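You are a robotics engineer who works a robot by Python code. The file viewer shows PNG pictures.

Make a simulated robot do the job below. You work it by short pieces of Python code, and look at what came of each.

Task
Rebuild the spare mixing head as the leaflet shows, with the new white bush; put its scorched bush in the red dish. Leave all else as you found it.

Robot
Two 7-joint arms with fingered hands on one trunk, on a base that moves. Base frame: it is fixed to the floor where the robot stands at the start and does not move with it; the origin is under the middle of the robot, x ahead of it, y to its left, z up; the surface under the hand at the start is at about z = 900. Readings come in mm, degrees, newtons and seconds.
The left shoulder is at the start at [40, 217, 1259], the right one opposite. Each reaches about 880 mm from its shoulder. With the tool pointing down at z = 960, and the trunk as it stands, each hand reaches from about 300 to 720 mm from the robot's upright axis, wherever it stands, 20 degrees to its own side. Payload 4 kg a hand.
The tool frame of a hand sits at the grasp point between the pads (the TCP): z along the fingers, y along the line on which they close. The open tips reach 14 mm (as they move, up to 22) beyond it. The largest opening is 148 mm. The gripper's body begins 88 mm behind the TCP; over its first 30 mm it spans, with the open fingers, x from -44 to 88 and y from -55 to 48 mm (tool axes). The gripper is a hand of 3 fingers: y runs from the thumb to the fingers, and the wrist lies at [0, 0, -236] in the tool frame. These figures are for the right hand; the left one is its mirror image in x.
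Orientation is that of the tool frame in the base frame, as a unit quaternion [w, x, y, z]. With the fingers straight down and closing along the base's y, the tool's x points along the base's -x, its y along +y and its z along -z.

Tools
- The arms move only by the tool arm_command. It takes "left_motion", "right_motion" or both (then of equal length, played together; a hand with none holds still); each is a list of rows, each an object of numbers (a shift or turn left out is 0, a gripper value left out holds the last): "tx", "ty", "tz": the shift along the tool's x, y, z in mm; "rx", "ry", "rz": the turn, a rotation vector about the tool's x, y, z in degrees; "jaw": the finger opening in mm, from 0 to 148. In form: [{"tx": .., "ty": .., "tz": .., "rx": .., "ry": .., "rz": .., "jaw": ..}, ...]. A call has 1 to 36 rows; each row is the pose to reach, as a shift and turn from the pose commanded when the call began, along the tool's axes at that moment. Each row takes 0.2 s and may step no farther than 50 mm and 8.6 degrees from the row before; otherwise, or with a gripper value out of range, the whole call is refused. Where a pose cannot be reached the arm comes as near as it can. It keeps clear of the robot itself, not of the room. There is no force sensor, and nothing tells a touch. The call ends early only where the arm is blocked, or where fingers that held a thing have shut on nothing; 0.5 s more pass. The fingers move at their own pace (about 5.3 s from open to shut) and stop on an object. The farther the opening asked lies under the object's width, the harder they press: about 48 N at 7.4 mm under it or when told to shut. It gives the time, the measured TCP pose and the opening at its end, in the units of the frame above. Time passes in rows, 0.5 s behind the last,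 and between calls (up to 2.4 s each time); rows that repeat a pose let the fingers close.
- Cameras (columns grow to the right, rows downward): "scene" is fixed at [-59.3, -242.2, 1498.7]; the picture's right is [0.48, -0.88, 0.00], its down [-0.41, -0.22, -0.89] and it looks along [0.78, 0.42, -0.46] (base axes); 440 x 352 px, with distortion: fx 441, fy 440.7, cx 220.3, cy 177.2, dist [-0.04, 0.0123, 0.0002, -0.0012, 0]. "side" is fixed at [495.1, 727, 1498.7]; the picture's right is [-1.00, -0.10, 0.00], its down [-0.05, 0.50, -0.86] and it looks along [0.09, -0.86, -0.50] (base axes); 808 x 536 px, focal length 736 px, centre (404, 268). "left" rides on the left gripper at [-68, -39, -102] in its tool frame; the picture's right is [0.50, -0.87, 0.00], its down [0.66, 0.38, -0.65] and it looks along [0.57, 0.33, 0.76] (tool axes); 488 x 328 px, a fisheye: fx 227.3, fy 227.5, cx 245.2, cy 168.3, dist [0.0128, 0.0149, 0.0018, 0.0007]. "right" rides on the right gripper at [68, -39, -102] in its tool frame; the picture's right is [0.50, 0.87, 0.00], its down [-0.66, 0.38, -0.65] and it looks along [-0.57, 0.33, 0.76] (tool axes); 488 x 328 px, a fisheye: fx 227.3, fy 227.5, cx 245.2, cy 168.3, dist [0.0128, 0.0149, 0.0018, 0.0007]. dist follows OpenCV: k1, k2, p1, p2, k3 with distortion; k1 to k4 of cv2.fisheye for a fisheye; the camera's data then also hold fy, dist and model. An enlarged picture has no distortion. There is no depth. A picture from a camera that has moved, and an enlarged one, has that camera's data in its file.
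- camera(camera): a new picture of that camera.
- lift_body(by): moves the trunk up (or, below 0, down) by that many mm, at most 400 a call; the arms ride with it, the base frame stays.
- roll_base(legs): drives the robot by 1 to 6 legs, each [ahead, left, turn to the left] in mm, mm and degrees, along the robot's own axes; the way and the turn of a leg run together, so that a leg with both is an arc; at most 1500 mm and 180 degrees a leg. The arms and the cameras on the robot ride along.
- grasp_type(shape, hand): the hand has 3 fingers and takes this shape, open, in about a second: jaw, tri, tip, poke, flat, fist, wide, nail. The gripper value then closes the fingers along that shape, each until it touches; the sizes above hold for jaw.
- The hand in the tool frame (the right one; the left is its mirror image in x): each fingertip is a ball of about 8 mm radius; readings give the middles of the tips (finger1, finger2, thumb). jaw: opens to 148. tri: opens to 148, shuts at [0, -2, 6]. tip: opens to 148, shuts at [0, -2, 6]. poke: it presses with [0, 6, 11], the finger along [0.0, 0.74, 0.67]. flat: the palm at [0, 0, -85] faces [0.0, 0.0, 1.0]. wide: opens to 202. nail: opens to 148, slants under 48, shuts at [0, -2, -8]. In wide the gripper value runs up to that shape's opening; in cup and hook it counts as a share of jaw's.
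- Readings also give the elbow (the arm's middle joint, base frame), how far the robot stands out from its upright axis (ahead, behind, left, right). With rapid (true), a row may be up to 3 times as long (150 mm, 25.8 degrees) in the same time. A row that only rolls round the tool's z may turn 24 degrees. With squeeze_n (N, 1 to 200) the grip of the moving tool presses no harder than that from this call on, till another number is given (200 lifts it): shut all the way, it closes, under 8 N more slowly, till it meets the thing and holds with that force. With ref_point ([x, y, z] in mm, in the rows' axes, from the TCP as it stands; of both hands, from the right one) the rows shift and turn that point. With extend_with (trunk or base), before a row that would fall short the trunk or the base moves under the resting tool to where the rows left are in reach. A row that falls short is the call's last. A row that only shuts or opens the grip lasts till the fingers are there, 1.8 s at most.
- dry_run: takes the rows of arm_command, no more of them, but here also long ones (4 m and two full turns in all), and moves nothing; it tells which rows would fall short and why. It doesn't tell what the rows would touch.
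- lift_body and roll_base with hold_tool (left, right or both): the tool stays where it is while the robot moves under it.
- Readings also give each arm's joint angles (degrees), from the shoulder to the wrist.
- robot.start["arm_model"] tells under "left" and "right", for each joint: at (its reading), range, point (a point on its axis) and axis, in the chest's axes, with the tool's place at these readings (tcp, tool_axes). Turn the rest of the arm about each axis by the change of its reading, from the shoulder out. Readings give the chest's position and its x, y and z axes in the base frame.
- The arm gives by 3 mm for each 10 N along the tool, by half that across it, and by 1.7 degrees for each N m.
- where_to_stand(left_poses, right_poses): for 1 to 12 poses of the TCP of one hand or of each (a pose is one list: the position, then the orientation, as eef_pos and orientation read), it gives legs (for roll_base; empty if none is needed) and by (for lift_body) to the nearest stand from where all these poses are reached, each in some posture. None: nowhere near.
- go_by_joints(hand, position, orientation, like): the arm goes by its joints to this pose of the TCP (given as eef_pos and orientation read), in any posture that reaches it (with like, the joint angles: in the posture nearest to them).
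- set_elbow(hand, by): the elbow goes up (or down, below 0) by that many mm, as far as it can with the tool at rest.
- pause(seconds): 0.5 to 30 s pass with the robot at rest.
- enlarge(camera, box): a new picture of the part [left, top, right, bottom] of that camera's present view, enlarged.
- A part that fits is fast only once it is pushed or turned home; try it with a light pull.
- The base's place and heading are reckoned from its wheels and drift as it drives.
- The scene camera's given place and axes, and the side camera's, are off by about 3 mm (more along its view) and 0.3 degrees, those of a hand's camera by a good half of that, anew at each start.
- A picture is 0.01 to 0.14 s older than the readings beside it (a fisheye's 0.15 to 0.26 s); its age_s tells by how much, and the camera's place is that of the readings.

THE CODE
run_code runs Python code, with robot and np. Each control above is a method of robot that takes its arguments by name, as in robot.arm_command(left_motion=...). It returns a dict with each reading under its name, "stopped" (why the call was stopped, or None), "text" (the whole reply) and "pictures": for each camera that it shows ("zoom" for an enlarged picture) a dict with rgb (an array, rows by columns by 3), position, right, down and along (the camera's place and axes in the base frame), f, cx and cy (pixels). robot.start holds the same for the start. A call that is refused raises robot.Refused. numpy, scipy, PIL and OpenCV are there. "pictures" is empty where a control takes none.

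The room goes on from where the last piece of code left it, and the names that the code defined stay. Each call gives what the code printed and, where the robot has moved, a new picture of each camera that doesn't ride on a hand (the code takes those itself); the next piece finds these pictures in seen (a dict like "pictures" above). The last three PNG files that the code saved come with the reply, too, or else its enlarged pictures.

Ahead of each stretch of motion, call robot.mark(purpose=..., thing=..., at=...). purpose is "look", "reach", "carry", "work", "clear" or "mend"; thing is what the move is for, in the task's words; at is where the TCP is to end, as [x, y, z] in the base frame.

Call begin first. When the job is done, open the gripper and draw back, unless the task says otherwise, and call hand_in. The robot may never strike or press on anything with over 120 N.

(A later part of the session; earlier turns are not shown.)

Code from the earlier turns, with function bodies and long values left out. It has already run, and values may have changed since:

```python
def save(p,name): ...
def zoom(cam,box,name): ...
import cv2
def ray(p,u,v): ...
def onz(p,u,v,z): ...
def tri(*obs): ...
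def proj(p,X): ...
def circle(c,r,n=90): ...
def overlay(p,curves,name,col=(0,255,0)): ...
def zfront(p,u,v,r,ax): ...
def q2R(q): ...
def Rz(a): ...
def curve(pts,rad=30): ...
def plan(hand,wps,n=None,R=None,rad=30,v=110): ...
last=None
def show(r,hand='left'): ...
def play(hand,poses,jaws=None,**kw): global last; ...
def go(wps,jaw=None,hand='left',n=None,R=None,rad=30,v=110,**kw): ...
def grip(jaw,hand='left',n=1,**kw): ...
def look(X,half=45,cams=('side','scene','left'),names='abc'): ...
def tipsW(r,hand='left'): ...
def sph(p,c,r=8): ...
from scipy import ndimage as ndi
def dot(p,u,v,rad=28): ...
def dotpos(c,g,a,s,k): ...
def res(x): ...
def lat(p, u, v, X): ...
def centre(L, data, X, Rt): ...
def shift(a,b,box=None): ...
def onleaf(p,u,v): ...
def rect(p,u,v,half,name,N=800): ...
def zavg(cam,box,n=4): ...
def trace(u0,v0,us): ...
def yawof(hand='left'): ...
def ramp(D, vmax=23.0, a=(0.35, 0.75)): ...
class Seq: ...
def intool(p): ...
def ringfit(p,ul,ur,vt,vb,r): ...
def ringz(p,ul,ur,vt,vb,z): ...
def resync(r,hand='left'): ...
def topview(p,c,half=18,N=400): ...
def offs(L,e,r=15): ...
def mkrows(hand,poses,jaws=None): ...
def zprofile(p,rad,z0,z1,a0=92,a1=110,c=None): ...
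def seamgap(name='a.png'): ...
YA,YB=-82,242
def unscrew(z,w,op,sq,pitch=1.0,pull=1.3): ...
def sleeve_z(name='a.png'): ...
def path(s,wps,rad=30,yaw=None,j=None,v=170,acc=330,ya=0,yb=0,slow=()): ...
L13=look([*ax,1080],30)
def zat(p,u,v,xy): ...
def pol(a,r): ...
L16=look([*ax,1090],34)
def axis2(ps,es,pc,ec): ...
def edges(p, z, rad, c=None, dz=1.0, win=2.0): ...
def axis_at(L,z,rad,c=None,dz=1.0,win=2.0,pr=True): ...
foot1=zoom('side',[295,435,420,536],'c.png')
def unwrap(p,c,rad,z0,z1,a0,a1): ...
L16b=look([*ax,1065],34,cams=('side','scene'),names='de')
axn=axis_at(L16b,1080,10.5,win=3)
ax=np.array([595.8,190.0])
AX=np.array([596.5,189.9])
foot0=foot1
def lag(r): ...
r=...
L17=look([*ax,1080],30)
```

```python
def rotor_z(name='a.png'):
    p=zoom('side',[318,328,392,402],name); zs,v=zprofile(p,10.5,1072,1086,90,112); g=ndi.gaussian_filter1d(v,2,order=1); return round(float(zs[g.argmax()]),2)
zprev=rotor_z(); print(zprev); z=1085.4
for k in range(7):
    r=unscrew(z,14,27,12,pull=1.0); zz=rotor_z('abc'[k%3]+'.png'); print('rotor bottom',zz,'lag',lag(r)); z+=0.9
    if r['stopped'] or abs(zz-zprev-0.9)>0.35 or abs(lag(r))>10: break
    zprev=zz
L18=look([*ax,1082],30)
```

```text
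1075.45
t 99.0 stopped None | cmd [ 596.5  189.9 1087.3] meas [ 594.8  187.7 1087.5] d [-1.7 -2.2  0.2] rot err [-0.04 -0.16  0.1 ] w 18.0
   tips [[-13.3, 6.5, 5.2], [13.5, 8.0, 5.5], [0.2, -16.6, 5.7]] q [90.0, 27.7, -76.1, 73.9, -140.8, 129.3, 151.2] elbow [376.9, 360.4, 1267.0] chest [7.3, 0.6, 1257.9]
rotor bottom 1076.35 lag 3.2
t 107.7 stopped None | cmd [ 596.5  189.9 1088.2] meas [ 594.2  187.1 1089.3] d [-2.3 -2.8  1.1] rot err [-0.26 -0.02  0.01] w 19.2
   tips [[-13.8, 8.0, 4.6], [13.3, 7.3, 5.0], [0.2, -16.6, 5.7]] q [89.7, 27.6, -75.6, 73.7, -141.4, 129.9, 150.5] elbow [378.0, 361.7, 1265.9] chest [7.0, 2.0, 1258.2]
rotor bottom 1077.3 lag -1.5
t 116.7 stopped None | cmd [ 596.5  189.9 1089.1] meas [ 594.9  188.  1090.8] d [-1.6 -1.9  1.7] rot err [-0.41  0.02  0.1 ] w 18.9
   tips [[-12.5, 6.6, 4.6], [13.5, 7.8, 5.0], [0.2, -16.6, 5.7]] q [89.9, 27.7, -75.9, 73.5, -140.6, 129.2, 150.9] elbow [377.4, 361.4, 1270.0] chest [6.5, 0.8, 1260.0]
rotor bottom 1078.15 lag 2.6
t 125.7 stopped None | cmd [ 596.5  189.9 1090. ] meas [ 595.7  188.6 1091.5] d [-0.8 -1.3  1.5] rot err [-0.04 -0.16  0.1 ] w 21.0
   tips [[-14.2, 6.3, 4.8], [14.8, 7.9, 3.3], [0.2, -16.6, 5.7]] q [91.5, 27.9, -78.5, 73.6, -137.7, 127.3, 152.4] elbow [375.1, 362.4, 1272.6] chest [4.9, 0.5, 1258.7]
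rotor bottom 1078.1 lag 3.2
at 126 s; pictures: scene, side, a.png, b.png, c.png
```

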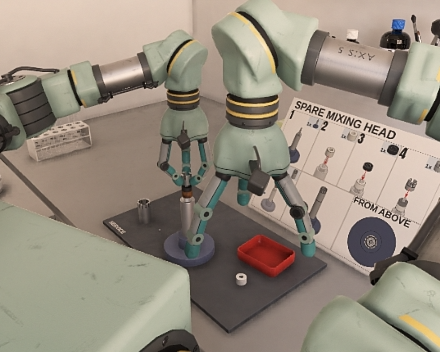

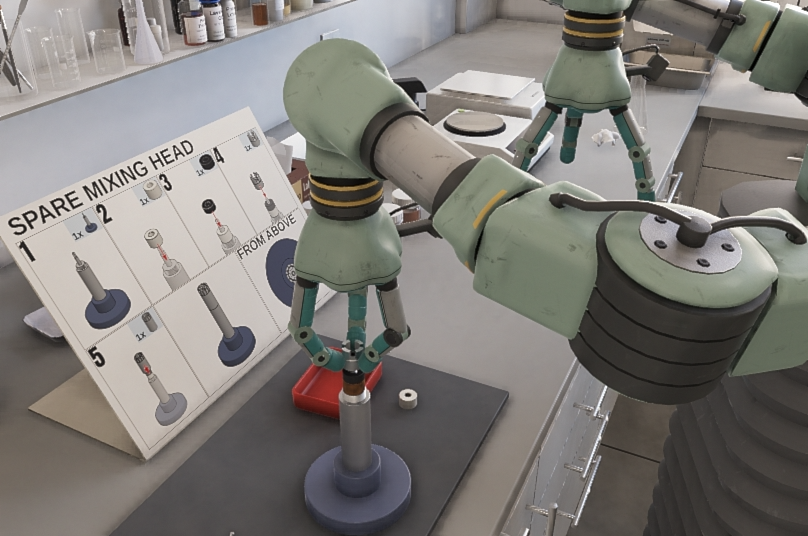

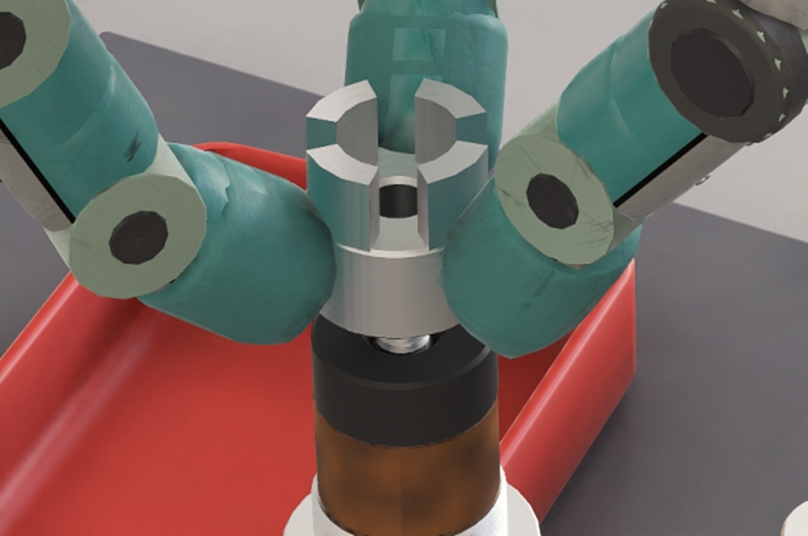

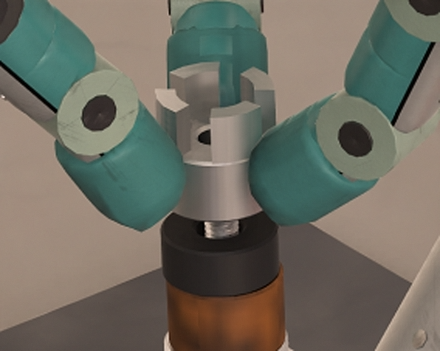

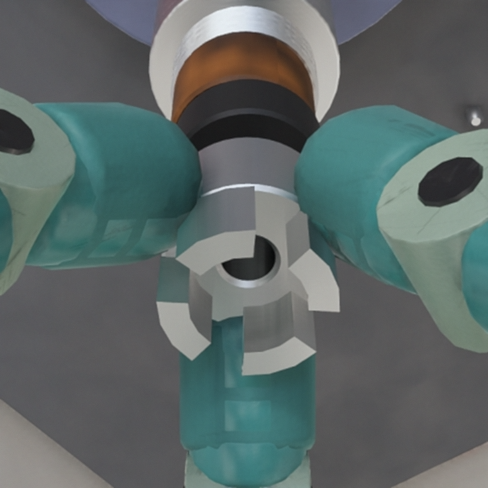

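```python
print(zfront(L18['side'],402,338,10.5,ax),zfront(L18['side'],400,256,10.5,ax),zfront(L17['side'],402,358,10.5,ax),zfront(L17['side'],400,277,10.5,ax))
for a0,a1 in ((68,80),(118,126)):
    zs,v=zprofile(L18['side'],10.5,1072,1086,a0,a1); print(zs[ndi.gaussian_filter1d(v,2,order=1).argmax()])
```

```text
[ 594.20097561  200.37752962 1080.05592754] [ 594.03169764  200.35002931 1091.37134067] [ 594.36596376  200.40161238 1075.35498735] [ 594.19637332  200.37681943 1086.78565395]
1080.0499999999927
1080.1499999999926
at 126 s; pictures: none, as the robot has not moved
```

```python
PR=np.array([570,302,925.5])
robot.mark(purpose='carry',thing='rotor of the mixing head',at=PR.tolist())
s=Seq().path([[*AX,1128],[*PR[:2],1128],PR],rad=[24,56],yaw=105,ya=0,yb=1,slow=[(0,12,35),(-12,0,30)]); print(len(s.P)); r=s.run()
K3=look([570,302,920],30,cams=('scene','left'))
H2=look([*ax,1066],30,cams=('scene',),names='c')
```

```text
19
t 129.8 stopped None | cmd [570.  302.  925.5] meas [568.  297.6 926.6] d [-2.  -4.4  1.1] rot err [-0.57  0.01 -0.21] w 19.6
   tips [[-14.3, 8.8, 5.2], [14.0, 7.9, 4.9], [-1.1, -15.1, 5.1]] q [82.9, 42.4, -95.1, 79.2, -121.7, 94.4, 23.7] elbow [327.2, 442.1, 1220.9] chest [5.3, 1.4, 1258.4]
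at 130 s; pictures: scene, side, a.png, b.png, c.png
```

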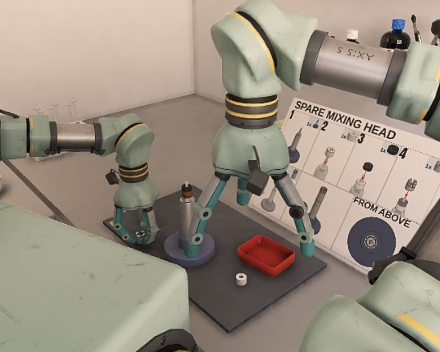

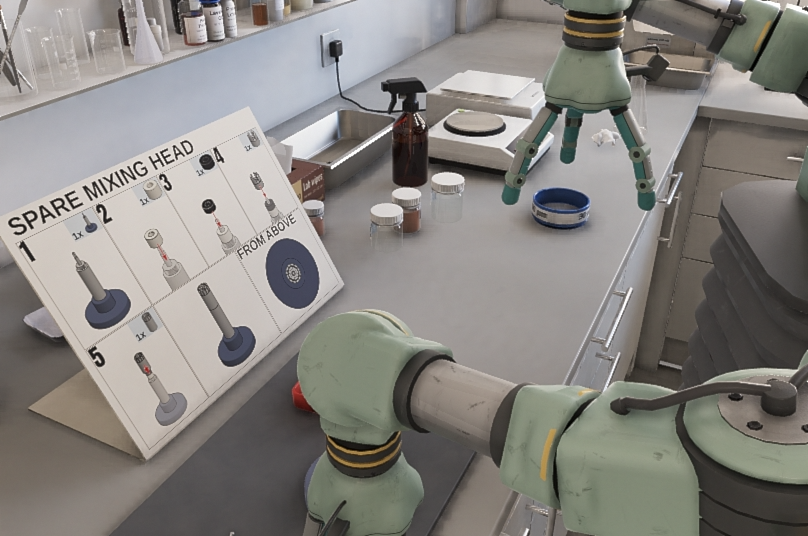

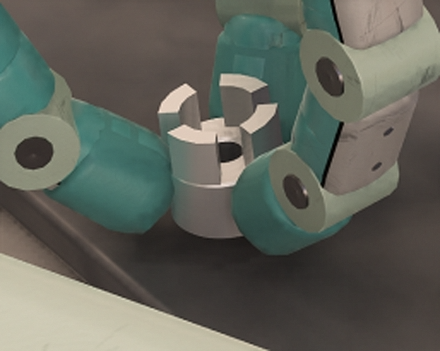

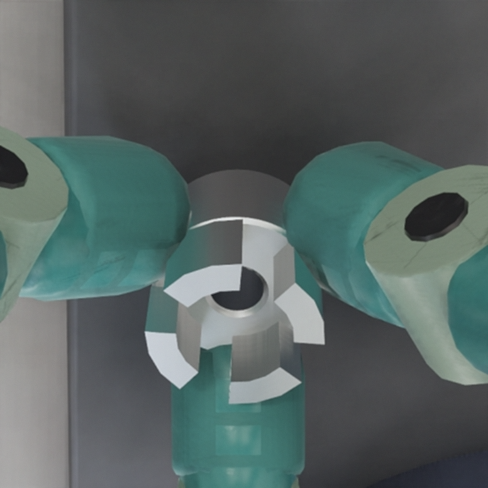

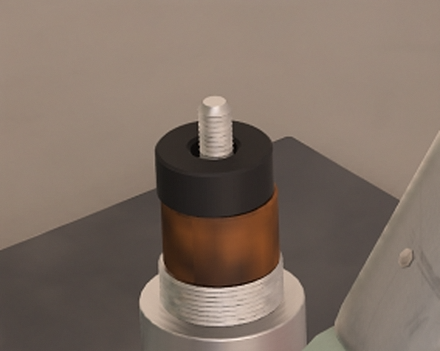

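```python
Xr,e=tri((K3['scene'],219,108),(K3['left'],235.5,333)); print(Xr,e, 'bottom',zfront(K3['scene'],228,238,10.5,Xr[:2]))
print('shaft top',zat(H2['scene'],214,102,ax),'dia',lat(H2['scene'],197,125,ax)[0],lat(H2['scene'],232,125,ax)[0])
print('ring',lat(H2['scene'],155.5,165,ax),lat(H2['scene'],273,165,ax)[0])
print('bore',lat(H2['scene'],188,145,ax)[0],lat(H2['scene'],241,145,ax)[0])
```

```text
[569.01349445 300.88150186 935.27285696] [np.float64(0.45), np.float64(0.45)] bottom [560.87197871 294.25083663 914.70999179]
shaft top 1081.3436307053548 dia -3.2651074436765555 2.9454782887177315
ring (np.float64(-10.94618341374334), array([ 0.56228317, -0.82694476])) 9.988426763573544
bore -5.0129664477885 4.41104631521326
at 130 s; pictures: none, as the robot has not moved
```

```python
PR[2]=924
robot.mark(purpose='clear',thing='rotor of the mixing head',at=PR.tolist())
r=Seq().move(PR,1).hold(30).run()
K4=look([570,302,920],30,cams=('scene','left'),names='de')
robot.mark(purpose='reach',thing='black ring of the mixing head',at=[*AX,1075])
r=Seq().path([[*PR[:2],1122],[*AX,1122],[*AX,1075]],rad=[56,30],yaw=0,slow=[(-16,0,60)]).run()
L19=look([*ax,1070],30,cams=('side','scene','left'),names='abc'); save(K4['left'],'e.png')
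```

```text
t 131.3 stopped None | cmd [570. 302. 924.] meas [568.2 299.  925.5] d [-1.8 -3.   1.5] rot err [-0.48 -0.06 -0.05] w 28.8
   tips [[-19.3, 12.5, 6.3], [20.5, 12.2, 5.8], [0.2, -22.9, 6.0]] q [82.7, 42.4, -95.1, 79.1, -121.7, 94.2, 23.8] elbow [326.7, 439.7, 1218.1] chest [5.3, 1.2, 1258.4]
t 134.7 stopped None | cmd [ 596.5  189.9 1075. ] meas [ 594.   187.7 1076.8] d [-2.5 -2.2  1.8] rot err [-0.23  0.   -0.34] w 28.1
   tips [[-19.3, 12.5, 6.3], [20.5, 12.2, 5.8], [0.2, -22.9, 6.0]] q [103.7, 27.9, -104.5, 74.5, -108.3, 102.9, -77.9] elbow [371.7, 361.7, 1331.0] chest [7.0, -0.2, 1258.8]
at 135 s; pictures: scene, side, b.png, c.png, e.png
```

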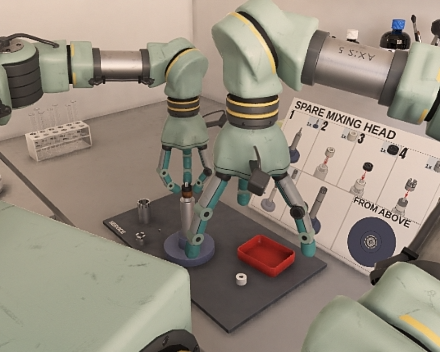

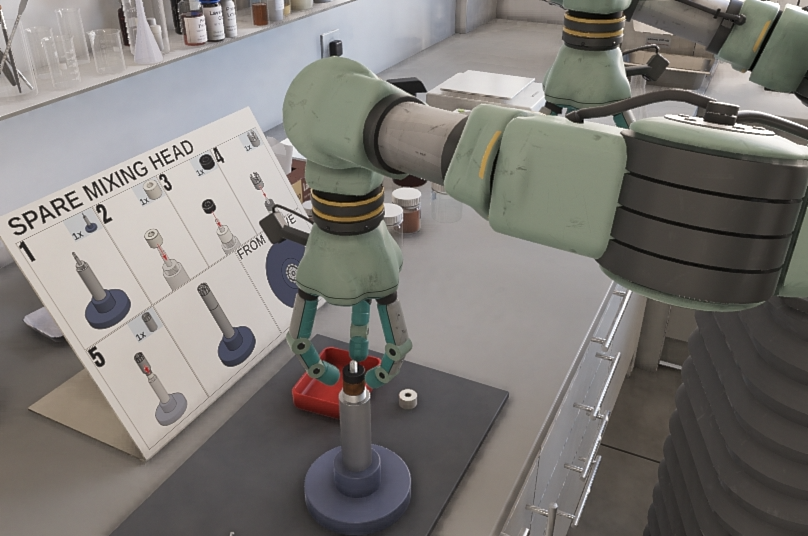

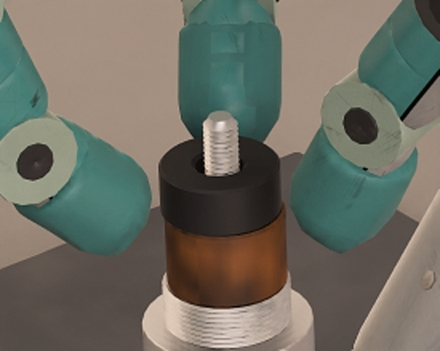

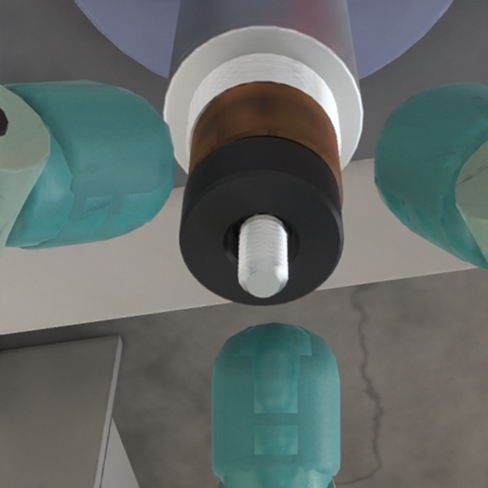

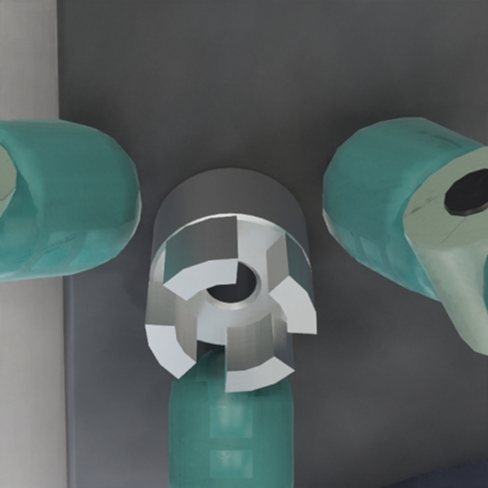

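```python
axis_at(L19,1079,3.0,win=1.0,dz=0.6); axis_at(L19,1058,10.5,win=1.2); axis_at(L19,1046,11.2,win=1.2)
cK=offs(L19,(179,344.5,173,305),10.5)
print(zat(L19['scene'],152,198,pol(162,16)),zat(L19['scene'],291,195,pol(257,16)))
save(L19['side'],'a.png')
```

```text
z 1079 axis [596.08 190.27] dia 6.02 5.94
z 1058 axis [595.9  189.95] dia 21.38 21.04
z 1046 axis [596.16 190.08] dia 22.3 22.78
in tool [-2.44  0.63  6.79] [ 1.  -1.  -1.2  1.3] part - hand (base) [0.34 2.03]
1071.4819085054867 1071.829724452168
at 135 s; pictures: a.png
```

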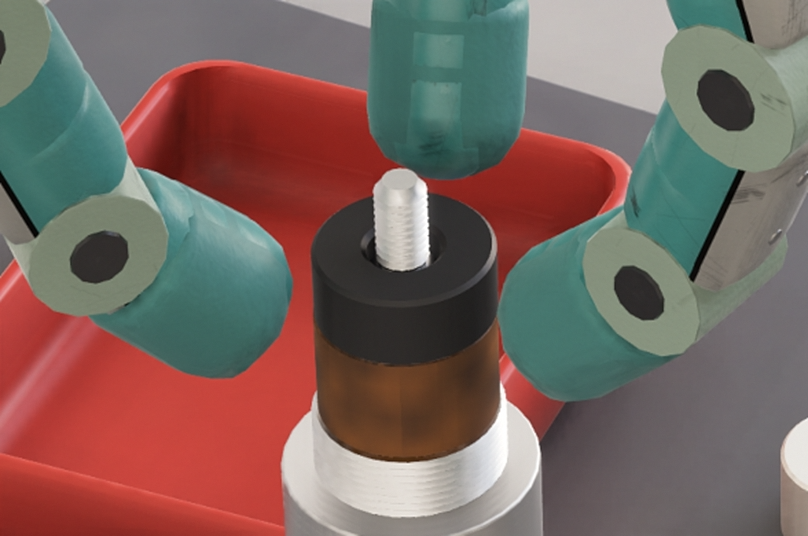

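```python
ax=np.array([596.05,190.15]); A0=np.array([596.7,191.1])
r=Seq().move([*A0,1074.3],1).hold(14).hold(14).run(squeeze_n=8)
robot.mark(purpose='carry',thing='black ring of the mixing head',at=[512,108,924])
L20=look([*ax,1070],30)
```

```text
t 136.5 stopped None | cmd [ 596.7  191.1 1074.3] meas [ 595.2  187.6 1076.8] d [-1.5 -3.5  2.5] rot err [-0.23  0.   -0.23] w 18.0
   tips [[-14.1, 7.7, 5.0], [13.7, 7.9, 5.0], [0.3, -15.1, 4.7]] q [103.5, 27.9, -104.6, 74.0, -108.3, 102.8, -78.2] elbow [371.7, 361.7, 1331.0] chest [6.9, -0.1, 1258.8]
at 137 s; pictures: scene, side, a.png, b.png, c.png
```

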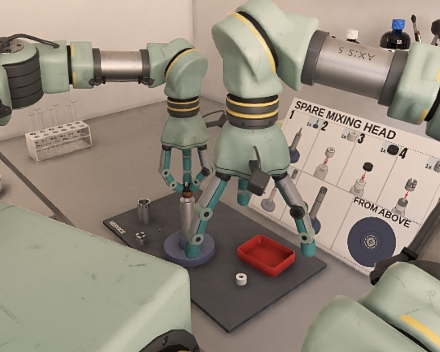

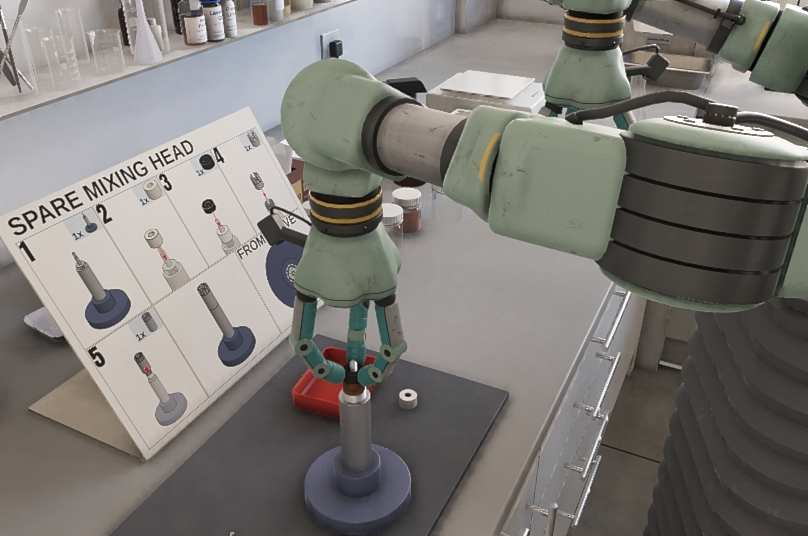

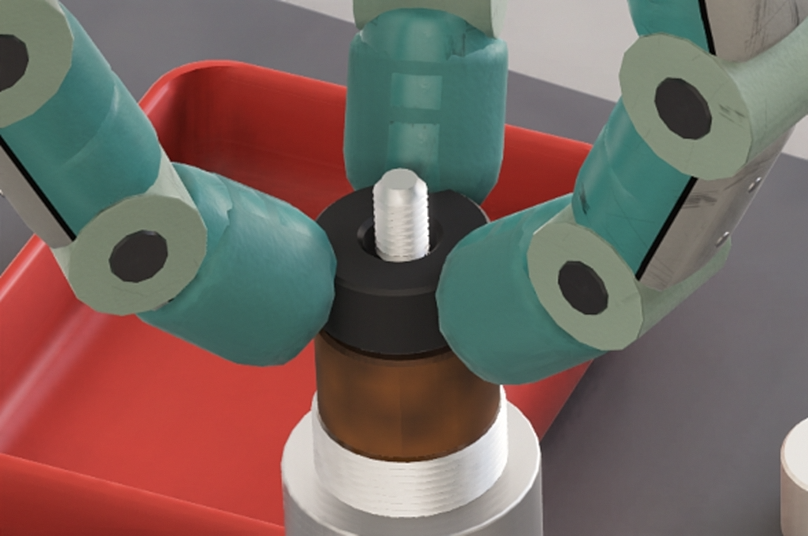

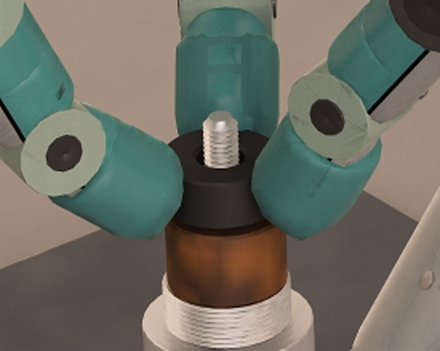

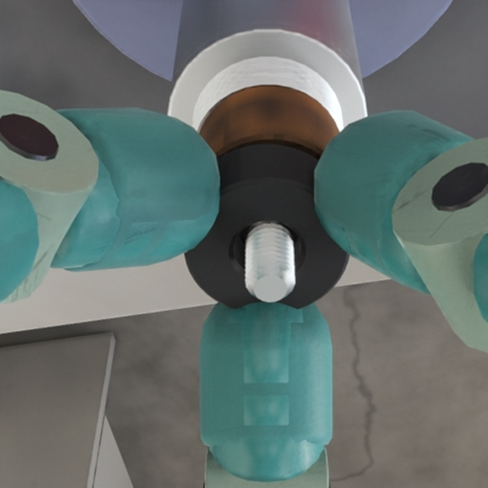

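```python
PK=np.array([512,108,923.5])
s=Seq().path([[*A0,1122],[*PK[:2],1122],PK],rad=[24,58],slow=[(0,18,40),(-12,0,30)]); print(s.dry().split('\n')[0]); r=s.run()
K5=look([512,108,918],30)
```

```text
every row is in reach
t 140.1 stopped None | cmd [512.  108.  923.5] meas [511.6 105.3 925. ] d [-0.4 -2.7  1.5] rot err [-0.23  0.   -0.23] w 17.7
   tips [[-14.1, 7.7, 5.0], [13.7, 7.9, 5.0], [0.3, -15.1, 4.7]] q [87.1, 25.4, -103.4, 93.6, -120.2, 89.7, -47.6] elbow [382.8, 347.4, 1233.8] chest [6.8, -0.3, 1258.8]
at 140 s; pictures: scene, side, a.png, b.png, c.png
```

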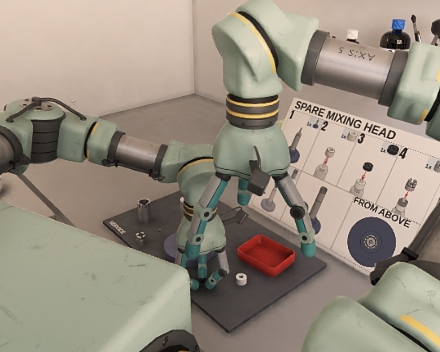

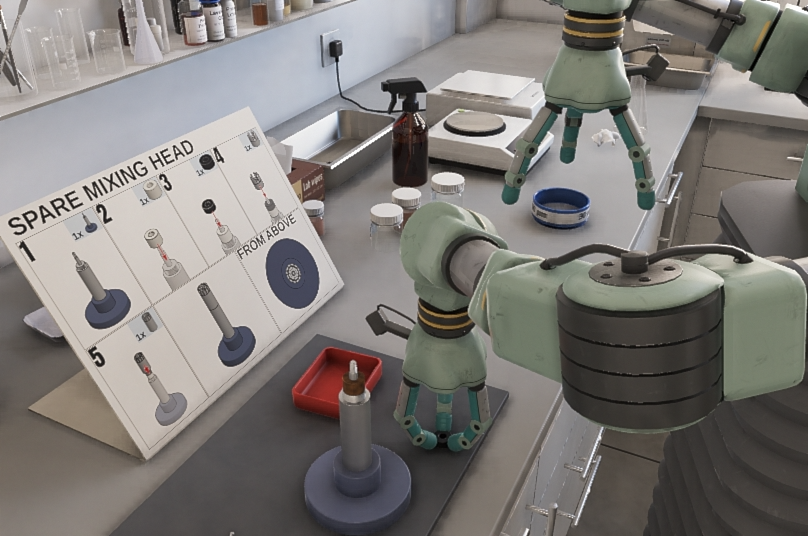

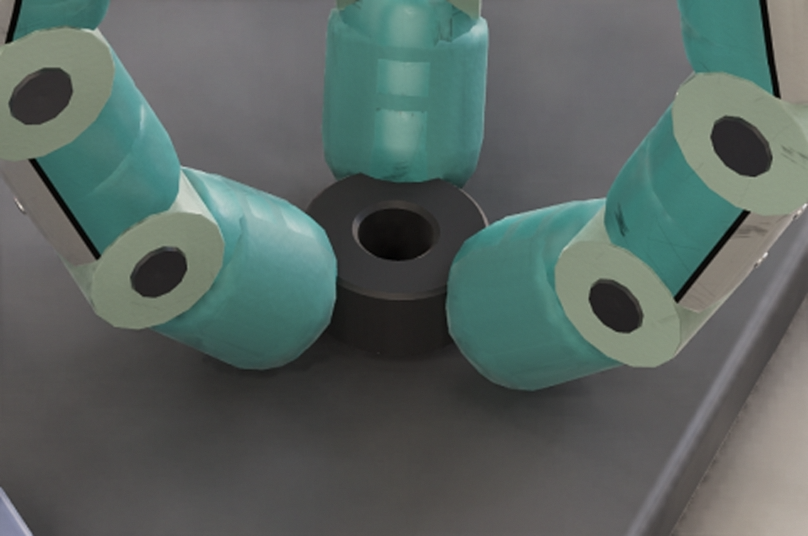

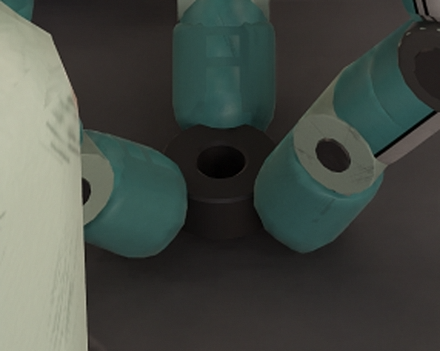

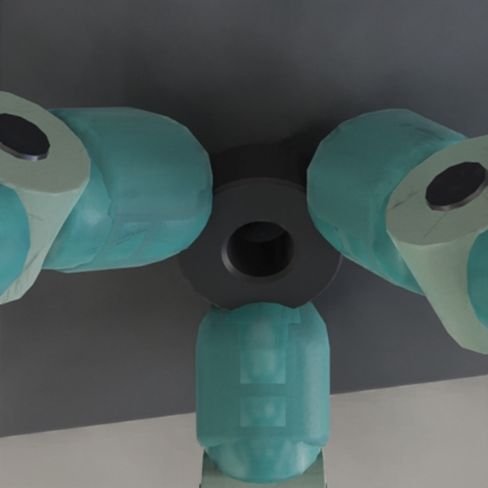

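```python
print('held',tri((K5['side'],396,229),(K5['scene'],221,160)))
robot.mark(purpose='clear',thing='black ring of the mixing head',at=PK.tolist())
r=Seq().hold(29).run()
K6=look([512,108,918],30,names='def')
robot.mark(purpose='reach',thing='scorched bush',at=[*A0,1062.5])
r=Seq().path([[*PK[:2],1118],[*A0,1118],[*A0,1062.5]],rad=[58,28],slow=[(-20,0,60)]).run()
L21=look([*ax,1062],30,names='gha'); save(K6['side'],'b.png'); save(K6['scene'],'c.png')
```

```text
held (array([512.79229452, 107.52649249, 922.14292287]), [np.float64(0.82), np.float64(0.82)])
t 141.3 stopped None | cmd [512.  108.  923.5] meas [511.5 105.2 925.1] d [-0.5 -2.8  1.6] rot err [-0.23  0.11 -0.11] w 28.4
   tips [[-19.2, 11.4, 5.9], [19.4, 11.0, 5.6], [-0.3, -21.7, 6.0]] q [87.1, 25.4, -103.3, 93.6, -120.2, 89.7, -47.6] elbow [382.8, 347.4, 1233.8] chest [6.7, -0.3, 1258.8]
t 144.5 stopped None | cmd [ 596.7  191.1 1062.5] meas [ 594.   189.8 1064.2] d [-2.7 -1.3  1.7] rot err [-0.23  0.11 -0.11] w 29.1
   tips [[-19.2, 11.4, 5.9], [19.8, 10.9, 5.8], [-0.3, -21.7, 6.0]] q [102.5, 28.2, -105.1, 74.6, -108.2, 101.0, -77.0] elbow [366.6, 362.6, 1326.1] chest [7.0, 0.1, 1258.8]
at 145 s; pictures: scene, side, a.png, b.png, c.png
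```

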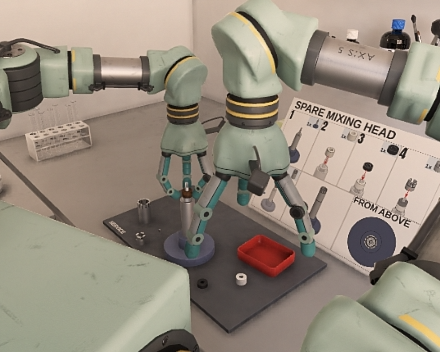

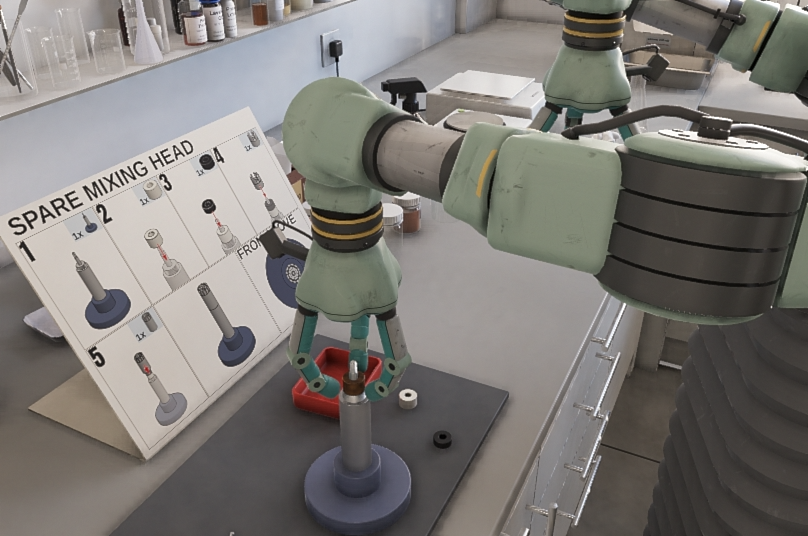

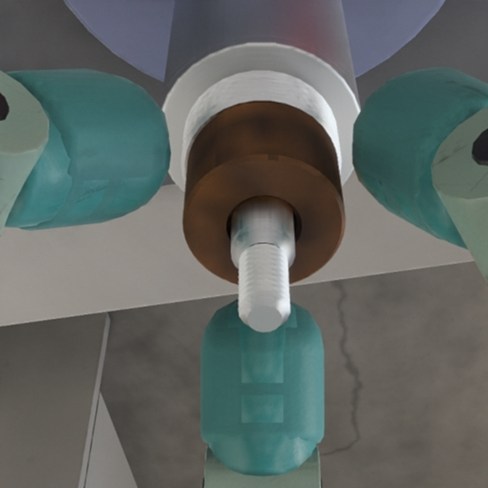

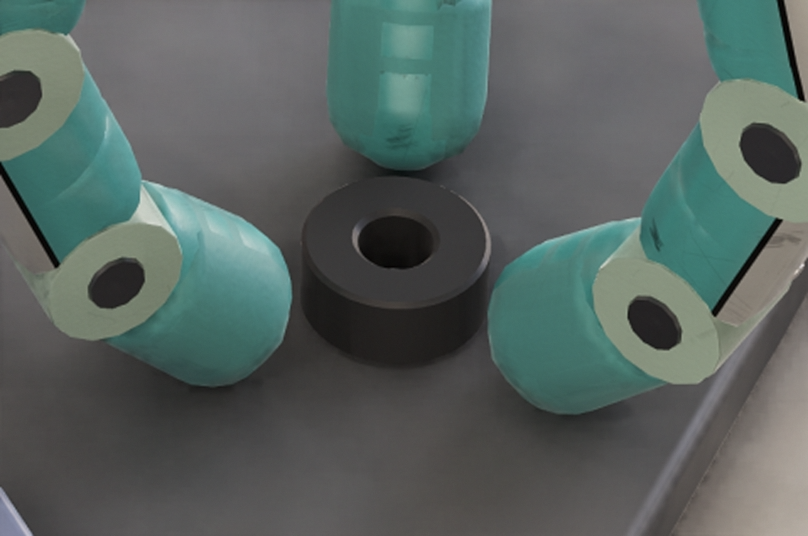

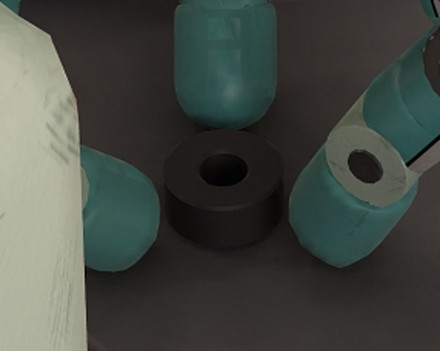

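```python
print('ring top',tri((K6['side'],396,239.5),(K6['scene'],223.5,168.5)))
def rz(p,u,v,a,sg,c,w=9.0):
    a=np.radians(a); t=np.array([-np.sin(a),np.cos(a),0]); o,d=ray(p,u,v); c3=np.r_[c,0]; X=o+d*((c3+sg*w*t-o)@t)/(d@t); return round((X-c3)@[np.cos(a),np.sin(a),0],1),round(X[2]-1075,1)
c=[595.8,189]
print(rz(L19['side'],99,258,30,1,c),rz(L19['side'],639,292,150,-1,c),rz(L19['scene'],35,161,150,1,c),rz(L19['scene'],360,126,270,-1,c),'mid',rz(L19['side'],725,100,150,-1,c))
D1=zoom('side',[280,335,400,425],'a.png'); D2=zoom('scene',[230,228,302,284],'b.png'); D3=zoom('right',[180,150,250,210],'c.png')
```

```text
ring top (array([512.81983094, 107.14507586, 920.31026866]), [np.float64(0.75), np.float64(0.75)])
(np.float64(38.3), np.float64(14.5)) (np.float64(40.1), np.float64(15.2)) (np.float64(40.1), np.float64(13.6)) (np.float64(32.7), np.float64(17.4)) mid (np.float64(51.9), np.float64(45.8))
at 145 s; pictures: a.png, b.png, c.png
```

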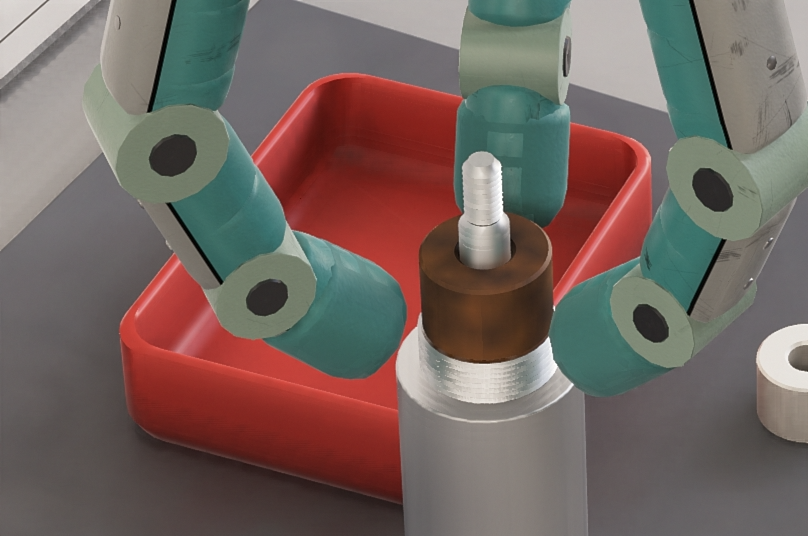

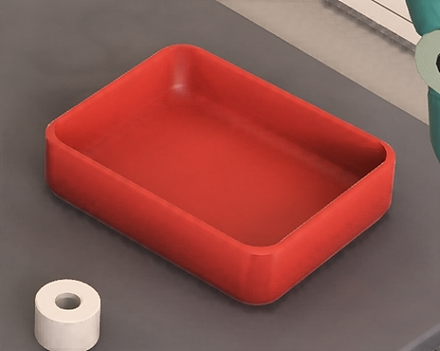

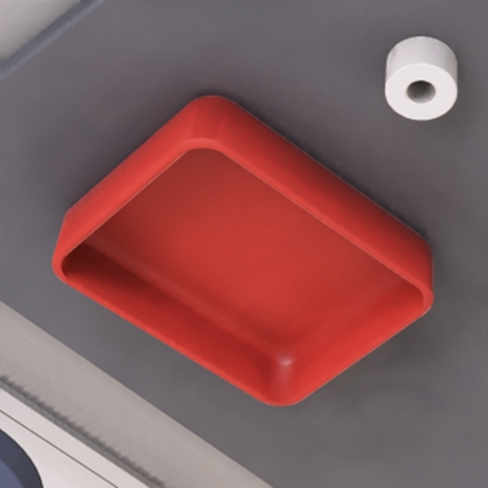

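```python
cs=[tri((D2,54,131),(D3,424,301)),tri((D2,180,47),(D3,282,402),(D1,137,333)),tri((D2,386,154),(D3,62,268),(D1,337,80)),tri((D2,262,247),(D3,204,148),(D1,637,150))]
for c_ in cs: print(c_)
Cn=np.array([c_[0] for c_ in cs]); Dc=Cn.mean(0); e1=(Cn[1]-Cn[0]+Cn[2]-Cn[3])/2; e2=(Cn[0]-Cn[3]+Cn[1]-Cn[2])/2
print(Dc,np.linalg.norm(e1),np.linalg.norm(e2),np.degrees(np.arctan2(e1[1],e1[0])),np.degrees(np.arctan2(e2[1],e2[0])))
h1=np.linalg.norm(e1)/2+1.5; h2=np.linalg.norm(e2)/2+1.5; u1=e1[:2]/np.linalg.norm(e1[:2]); u2=np.array([-u1[1],u1[0]])
best=[]
for yaw in range(-60,61,5):
    pts=np.array([[rr*np.cos(np.radians(a+yaw))-w*np.sin(np.radians(a+yaw)),rr*np.sin(np.radians(a+yaw))+w*np.cos(np.radians(a+yaw))] for a,rr in ((30,42),(150,42),(270,37)) for w in (-9,9)])
    a1=pts@u1; a2=pts@u2; m=min(h1-np.ptp(a1)/2,h2-np.ptp(a2)/2); best.append((round(m,1),yaw,(Dc[:2]-u1*(a1.max()+a1.min())/2-u2*(a2.max()+a2.min())/2).round(1)))
for b_ in best: print(b_)
```

```text
(array([611.37550888,  77.33706115, 945.53140701]), [np.float64(0.11), np.float64(0.11)])
(array([689.37160215,  64.61348129, 935.81776471]), [np.float64(0.59), np.float64(1.83), np.float64(1.43)])
(array([665.88895577, -22.82512526, 935.44171258]), [np.float64(0.3), np.float64(1.41), np.float64(1.32)])
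(array([598.52567066,  -4.55089275, 935.94983987]), [np.float64(0.5), np.float64(1.57), np.float64(1.12)])
[641.29043436  28.64363111 938.18518104] 74.48942513458393 86.73333801506398 -12.037979953621061 77.88964321742438
(np.float64(0.6), -60, array([635.6,  24. ]))
(np.float64(1.4), -55, array([634.8,  25.1]))
(np.float64(2.4), -50, array([634.1,  26.3]))
(np.float64(3.7), -45, array([633.5,  27.5]))
(np.float64(2.6), -40, array([634.9,  28.2]))
(np.float64(1.1), -35, array([636.1,  29. ]))
(np.float64(-0.1), -30, array([637.4,  29.9]))
(np.float64(-1.1), -25, array([638.7,  30.7]))
(np.float64(-1.7), -20, array([640. ,  31.4]))
(np.float64(-2.1), -15, array([641.4,  32.2]))
(np.float64(-2.1), -10, array([642.5,  32.2]))
(np.float64(-1.8), -5, array([643.4,  30.9]))
(np.float64(-1.2), 0, array([644.3,  29.7]))
(np.float64(-0.3), 5, array([645.2,  28.4]))
(np.float64(0.9), 10, array([646. ,  27.1]))
(np.float64(2.3), 15, array([646.8,  25.9]))
(np.float64(3.8), 20, array([647.9,  24.6]))
(np.float64(2.6), 25, array([647. ,  23.7]))
(np.float64(1.5), 30, array([645.9,  22.9]))
(np.float64(0.7), 35, array([644.8,  22.2]))
(np.float64(0.2), 40, array([643.7,  21.5]))
(np.float64(0.0), 45, array([642.5,  20.9]))
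(np.float64(0.1), 50, array([641.7,  22.2]))
(np.float64(0.5), 55, array([640.9,  23.5]))
(np.float64(1.1), 60, array([640.1,  24.7]))
at 145 s; pictures: none, as the robot has not moved
```

```python
r=Seq().move([*A0,1064.0],1).hold(14).hold(14).run(squeeze_n=9)
PD=np.array([649.5,27.5,935.0])
robot.mark(purpose='carry',thing='scorched bush',at=PD.tolist())
s=Seq().path([[*A0,1130],[*PD[:2],1130],PD],rad=[24,82],yaw=15,slow=[(0,32,45),(-20,0,40)]); print(s.dry().split('\n')[0]); r=s.run()
K7=look([650,27,930],60)
```

```text
t 145.6 stopped None | cmd [ 596.7  191.1 1064. ] meas [ 593.9  190.7 1065.7] d [-2.8 -0.4  1.7] rot err [-0.23  0.11 -0.11] w 19.4
   tips [[-13.5, 8.4, 4.5], [12.5, 8.1, 5.4], [-0.4, -16.9, 5.0]] q [102.7, 28.1, -105.1, 74.5, -108.1, 101.2, -77.2] elbow [366.5, 365.6, 1325.8] chest [6.9, 0.0, 1258.8]
every row is in reach
t 150.0 stopped None | cmd [649.5  27.5 935. ] meas [651.1  23.4 937.7] d [ 1.6 -4.1  2.7] rot err [-0.11 -0.01  0.06] w 19.2
   tips [[-12.7, 7.4, 5.3], [12.5, 8.1, 5.4], [0.2, -15.6, 5.3]] q [85.6, -6.6, -106.3, 26.5, -106.2, 94.3, -70.8] elbow [398.3, 144.9, 1224.5] chest [6.0, -1.0, 1258.2]
at 150 s; pictures: scene, side, a.png, b.png, c.png
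```

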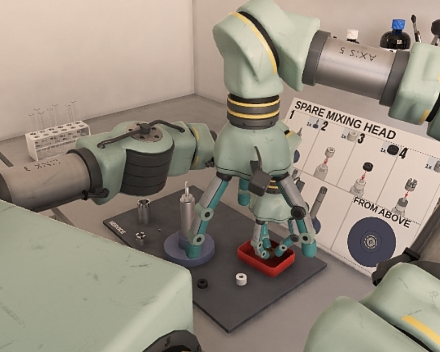

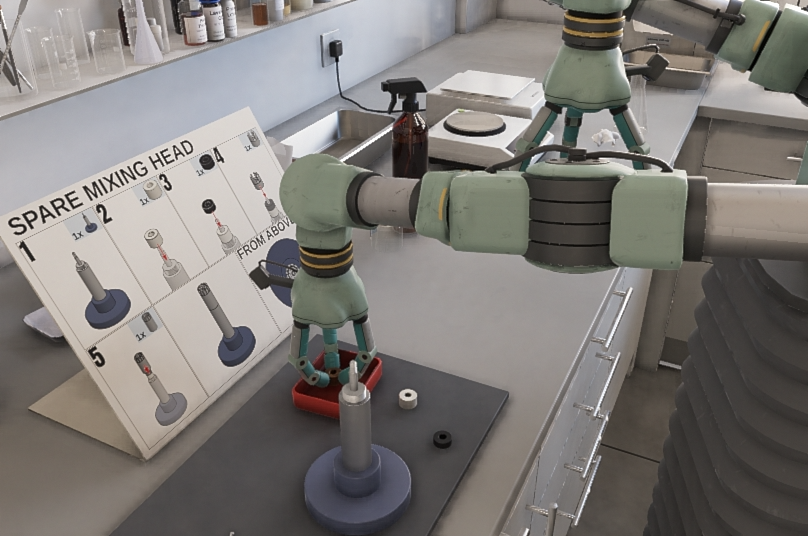

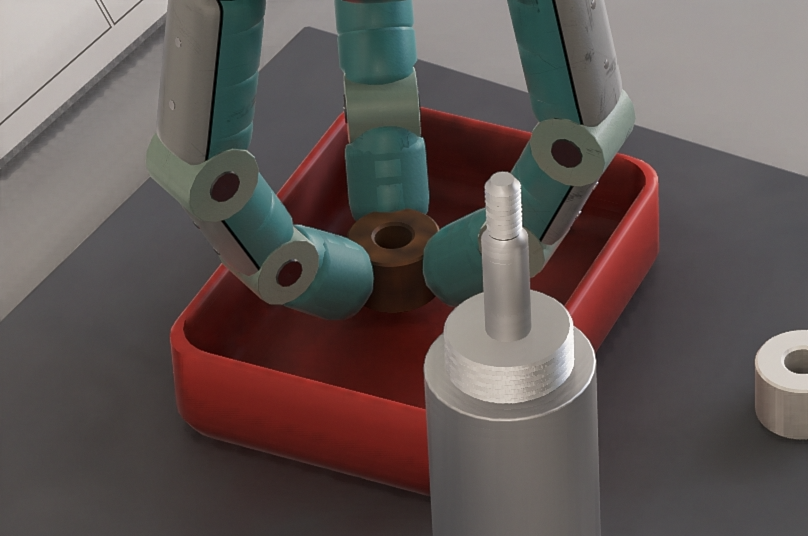

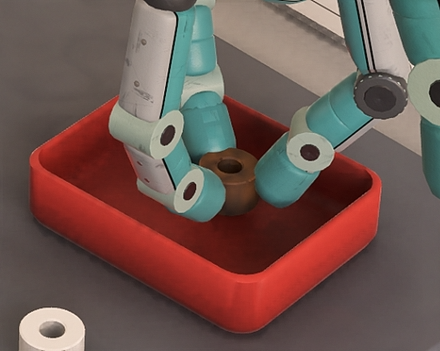

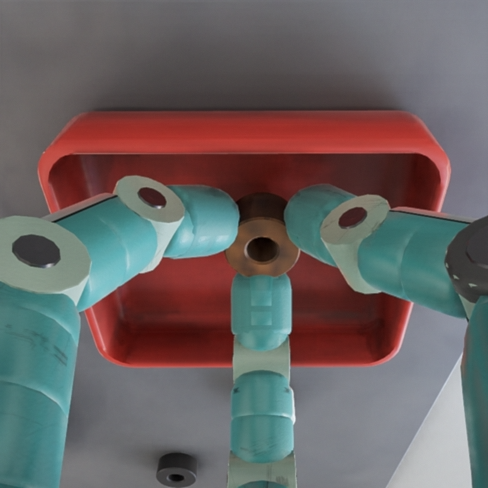

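```python
Xb,e=tri((K7['side'],393,236),(K7['scene'],230,165)); print(Xb,e)
dz=float(np.clip(Xb[2]-14-917.0,0,5)); PD[2]-=dz; PD[0]-=1
robot.mark(purpose='clear',thing='scorched bush',at=PD.tolist())
r=Seq().move(PD,2).hold(25).run()
PB=np.array([557.0,46.0,926.0])
robot.mark(purpose='reach',thing='new white bush',at=PB.tolist())
s=Seq().path([[*PD[:2],982],[*PB[:2],982],PB],rad=[26,28],yaw=5,slow=[(-15,0,50)]); s.J=[25 if i<2 else 31 for i in range(len(s.P))]; r=s.run()
K8=look([557.9,45.1,920],30)
```

```text
[652.45178856  23.57334849 935.34973777] [np.float64(0.44), np.float64(0.44)]
t 151.6 stopped None | cmd [648.5   27.5  930.65] meas [649.6  23.1 932.5] d [ 1.1  -4.4   1.85] rot err [-0.11 -0.01  0.06] w 25.3
   tips [[-17.0, 10.4, 4.8], [16.9, 10.4, 6.3], [0.0, -20.4, 5.0]] q [85.3, -6.2, -106.3, 27.4, -106.3, 93.7, -70.0] elbow [396.6, 146.7, 1221.4] chest [6.0, -0.9, 1258.2]
t 154.1 stopped None | cmd [557.  46. 926.] meas [554.9  43.  927.8] d [-2.1 -3.   1.8] rot err [-0.34 -0.13  0.16] w 29.1
   tips [[-20.5, 11.8, 6.8], [20.7, 12.0, 6.6], [0.1, -24.3, 6.3]] q [87.5, 13.2, -103.8, 76.4, -115.6, 89.4, -47.9] elbow [403.1, 270.8, 1237.8] chest [7.4, -1.0, 1257.5]
at 154 s; pictures: scene, side, a.png, b.png, c.png
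```

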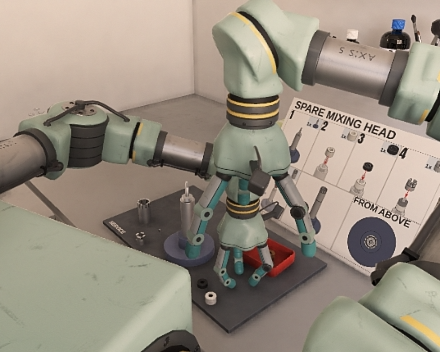

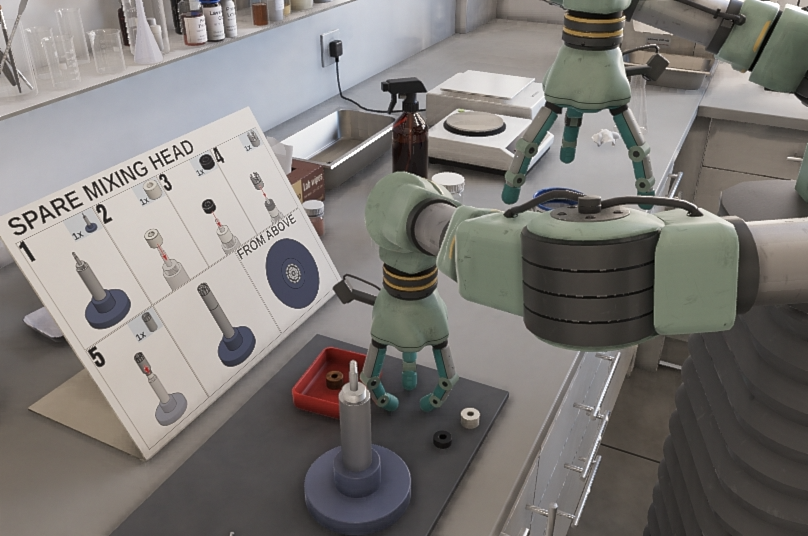

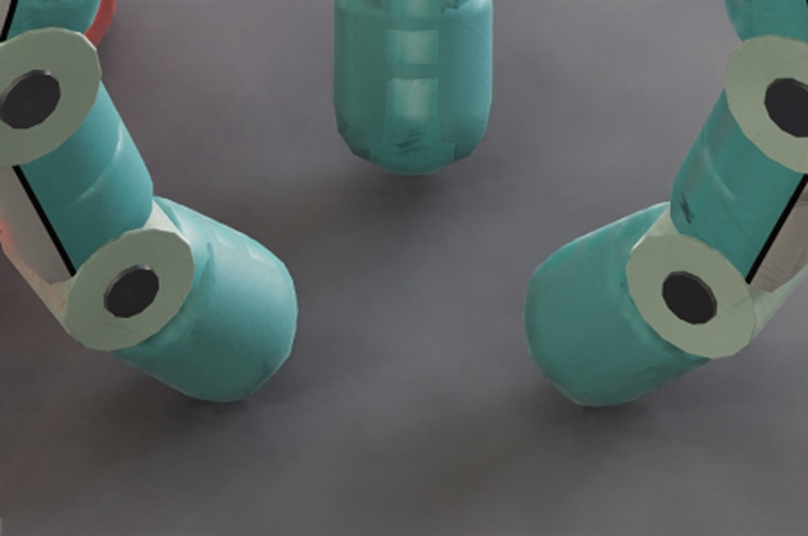

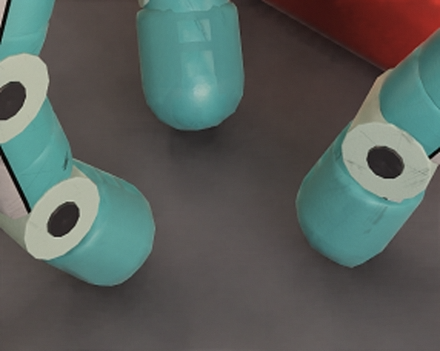

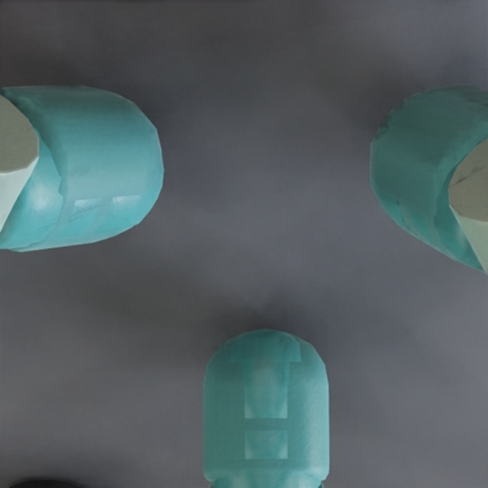

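```python
X=onz(seen['side'],470,415,924.5); print(X)
K9=look([495,90,918],42,cams=('side','scene','right'))
print(last['text'])
```

```text
[483.81560502  72.03237917 924.5       ]
t: 154.1
left_eef_pos: [554.9, 43.0, 927.8]
left_orientation: [0.001, -0.045, 0.999, -0.003]
left_grip_width: 29.1
left_shape: jaw
left_fingertips: [[-20.5, 11.8, 6.8], [20.7, 12.0, 6.6], [0.1, -24.3, 6.3]]
left_joint angles: [87.5, 13.2, -103.8, 76.4, -115.6, 89.4, -47.9]
left_elbow: [403.1, 270.8, 1237.8]
right_eef_pos: [380.5, -46.0, 1172.5]
right_orientation: [-0.001, 0.0, 1.0, 0.0]
right_grip_width: 147.8
right_shape: jaw
right_fingertips: [[70.8, 40.8, 5.7], [-71.0, 41.5, 6.2], [-0.1, -82.2, 6.2]]
right_joint angles: [105.1, 21.0, -78.4, 114.6, -112.6, 123.0, 144.0]
right_elbow: [380.5, -322.4, 1356.9]
left joints allow a turn about the tool's z of: [120.0, -240.0]
trunk travel left (down, up): [-429.0, 77.0]
robot x, y, heading: [-1.4, -0.9, -0.1]
stands out: [653.0, 276.0, 345.0, 383.0]
chest position: [7.4, -1.0, 1257.5]
chest axes: [[1.0, 0.0, -0.0051], [0.0, 1.0, 0.0002], [0.0051, -0.0002, 1.0]]
at 154 s; pictures: a.png, b.png, c.png
```

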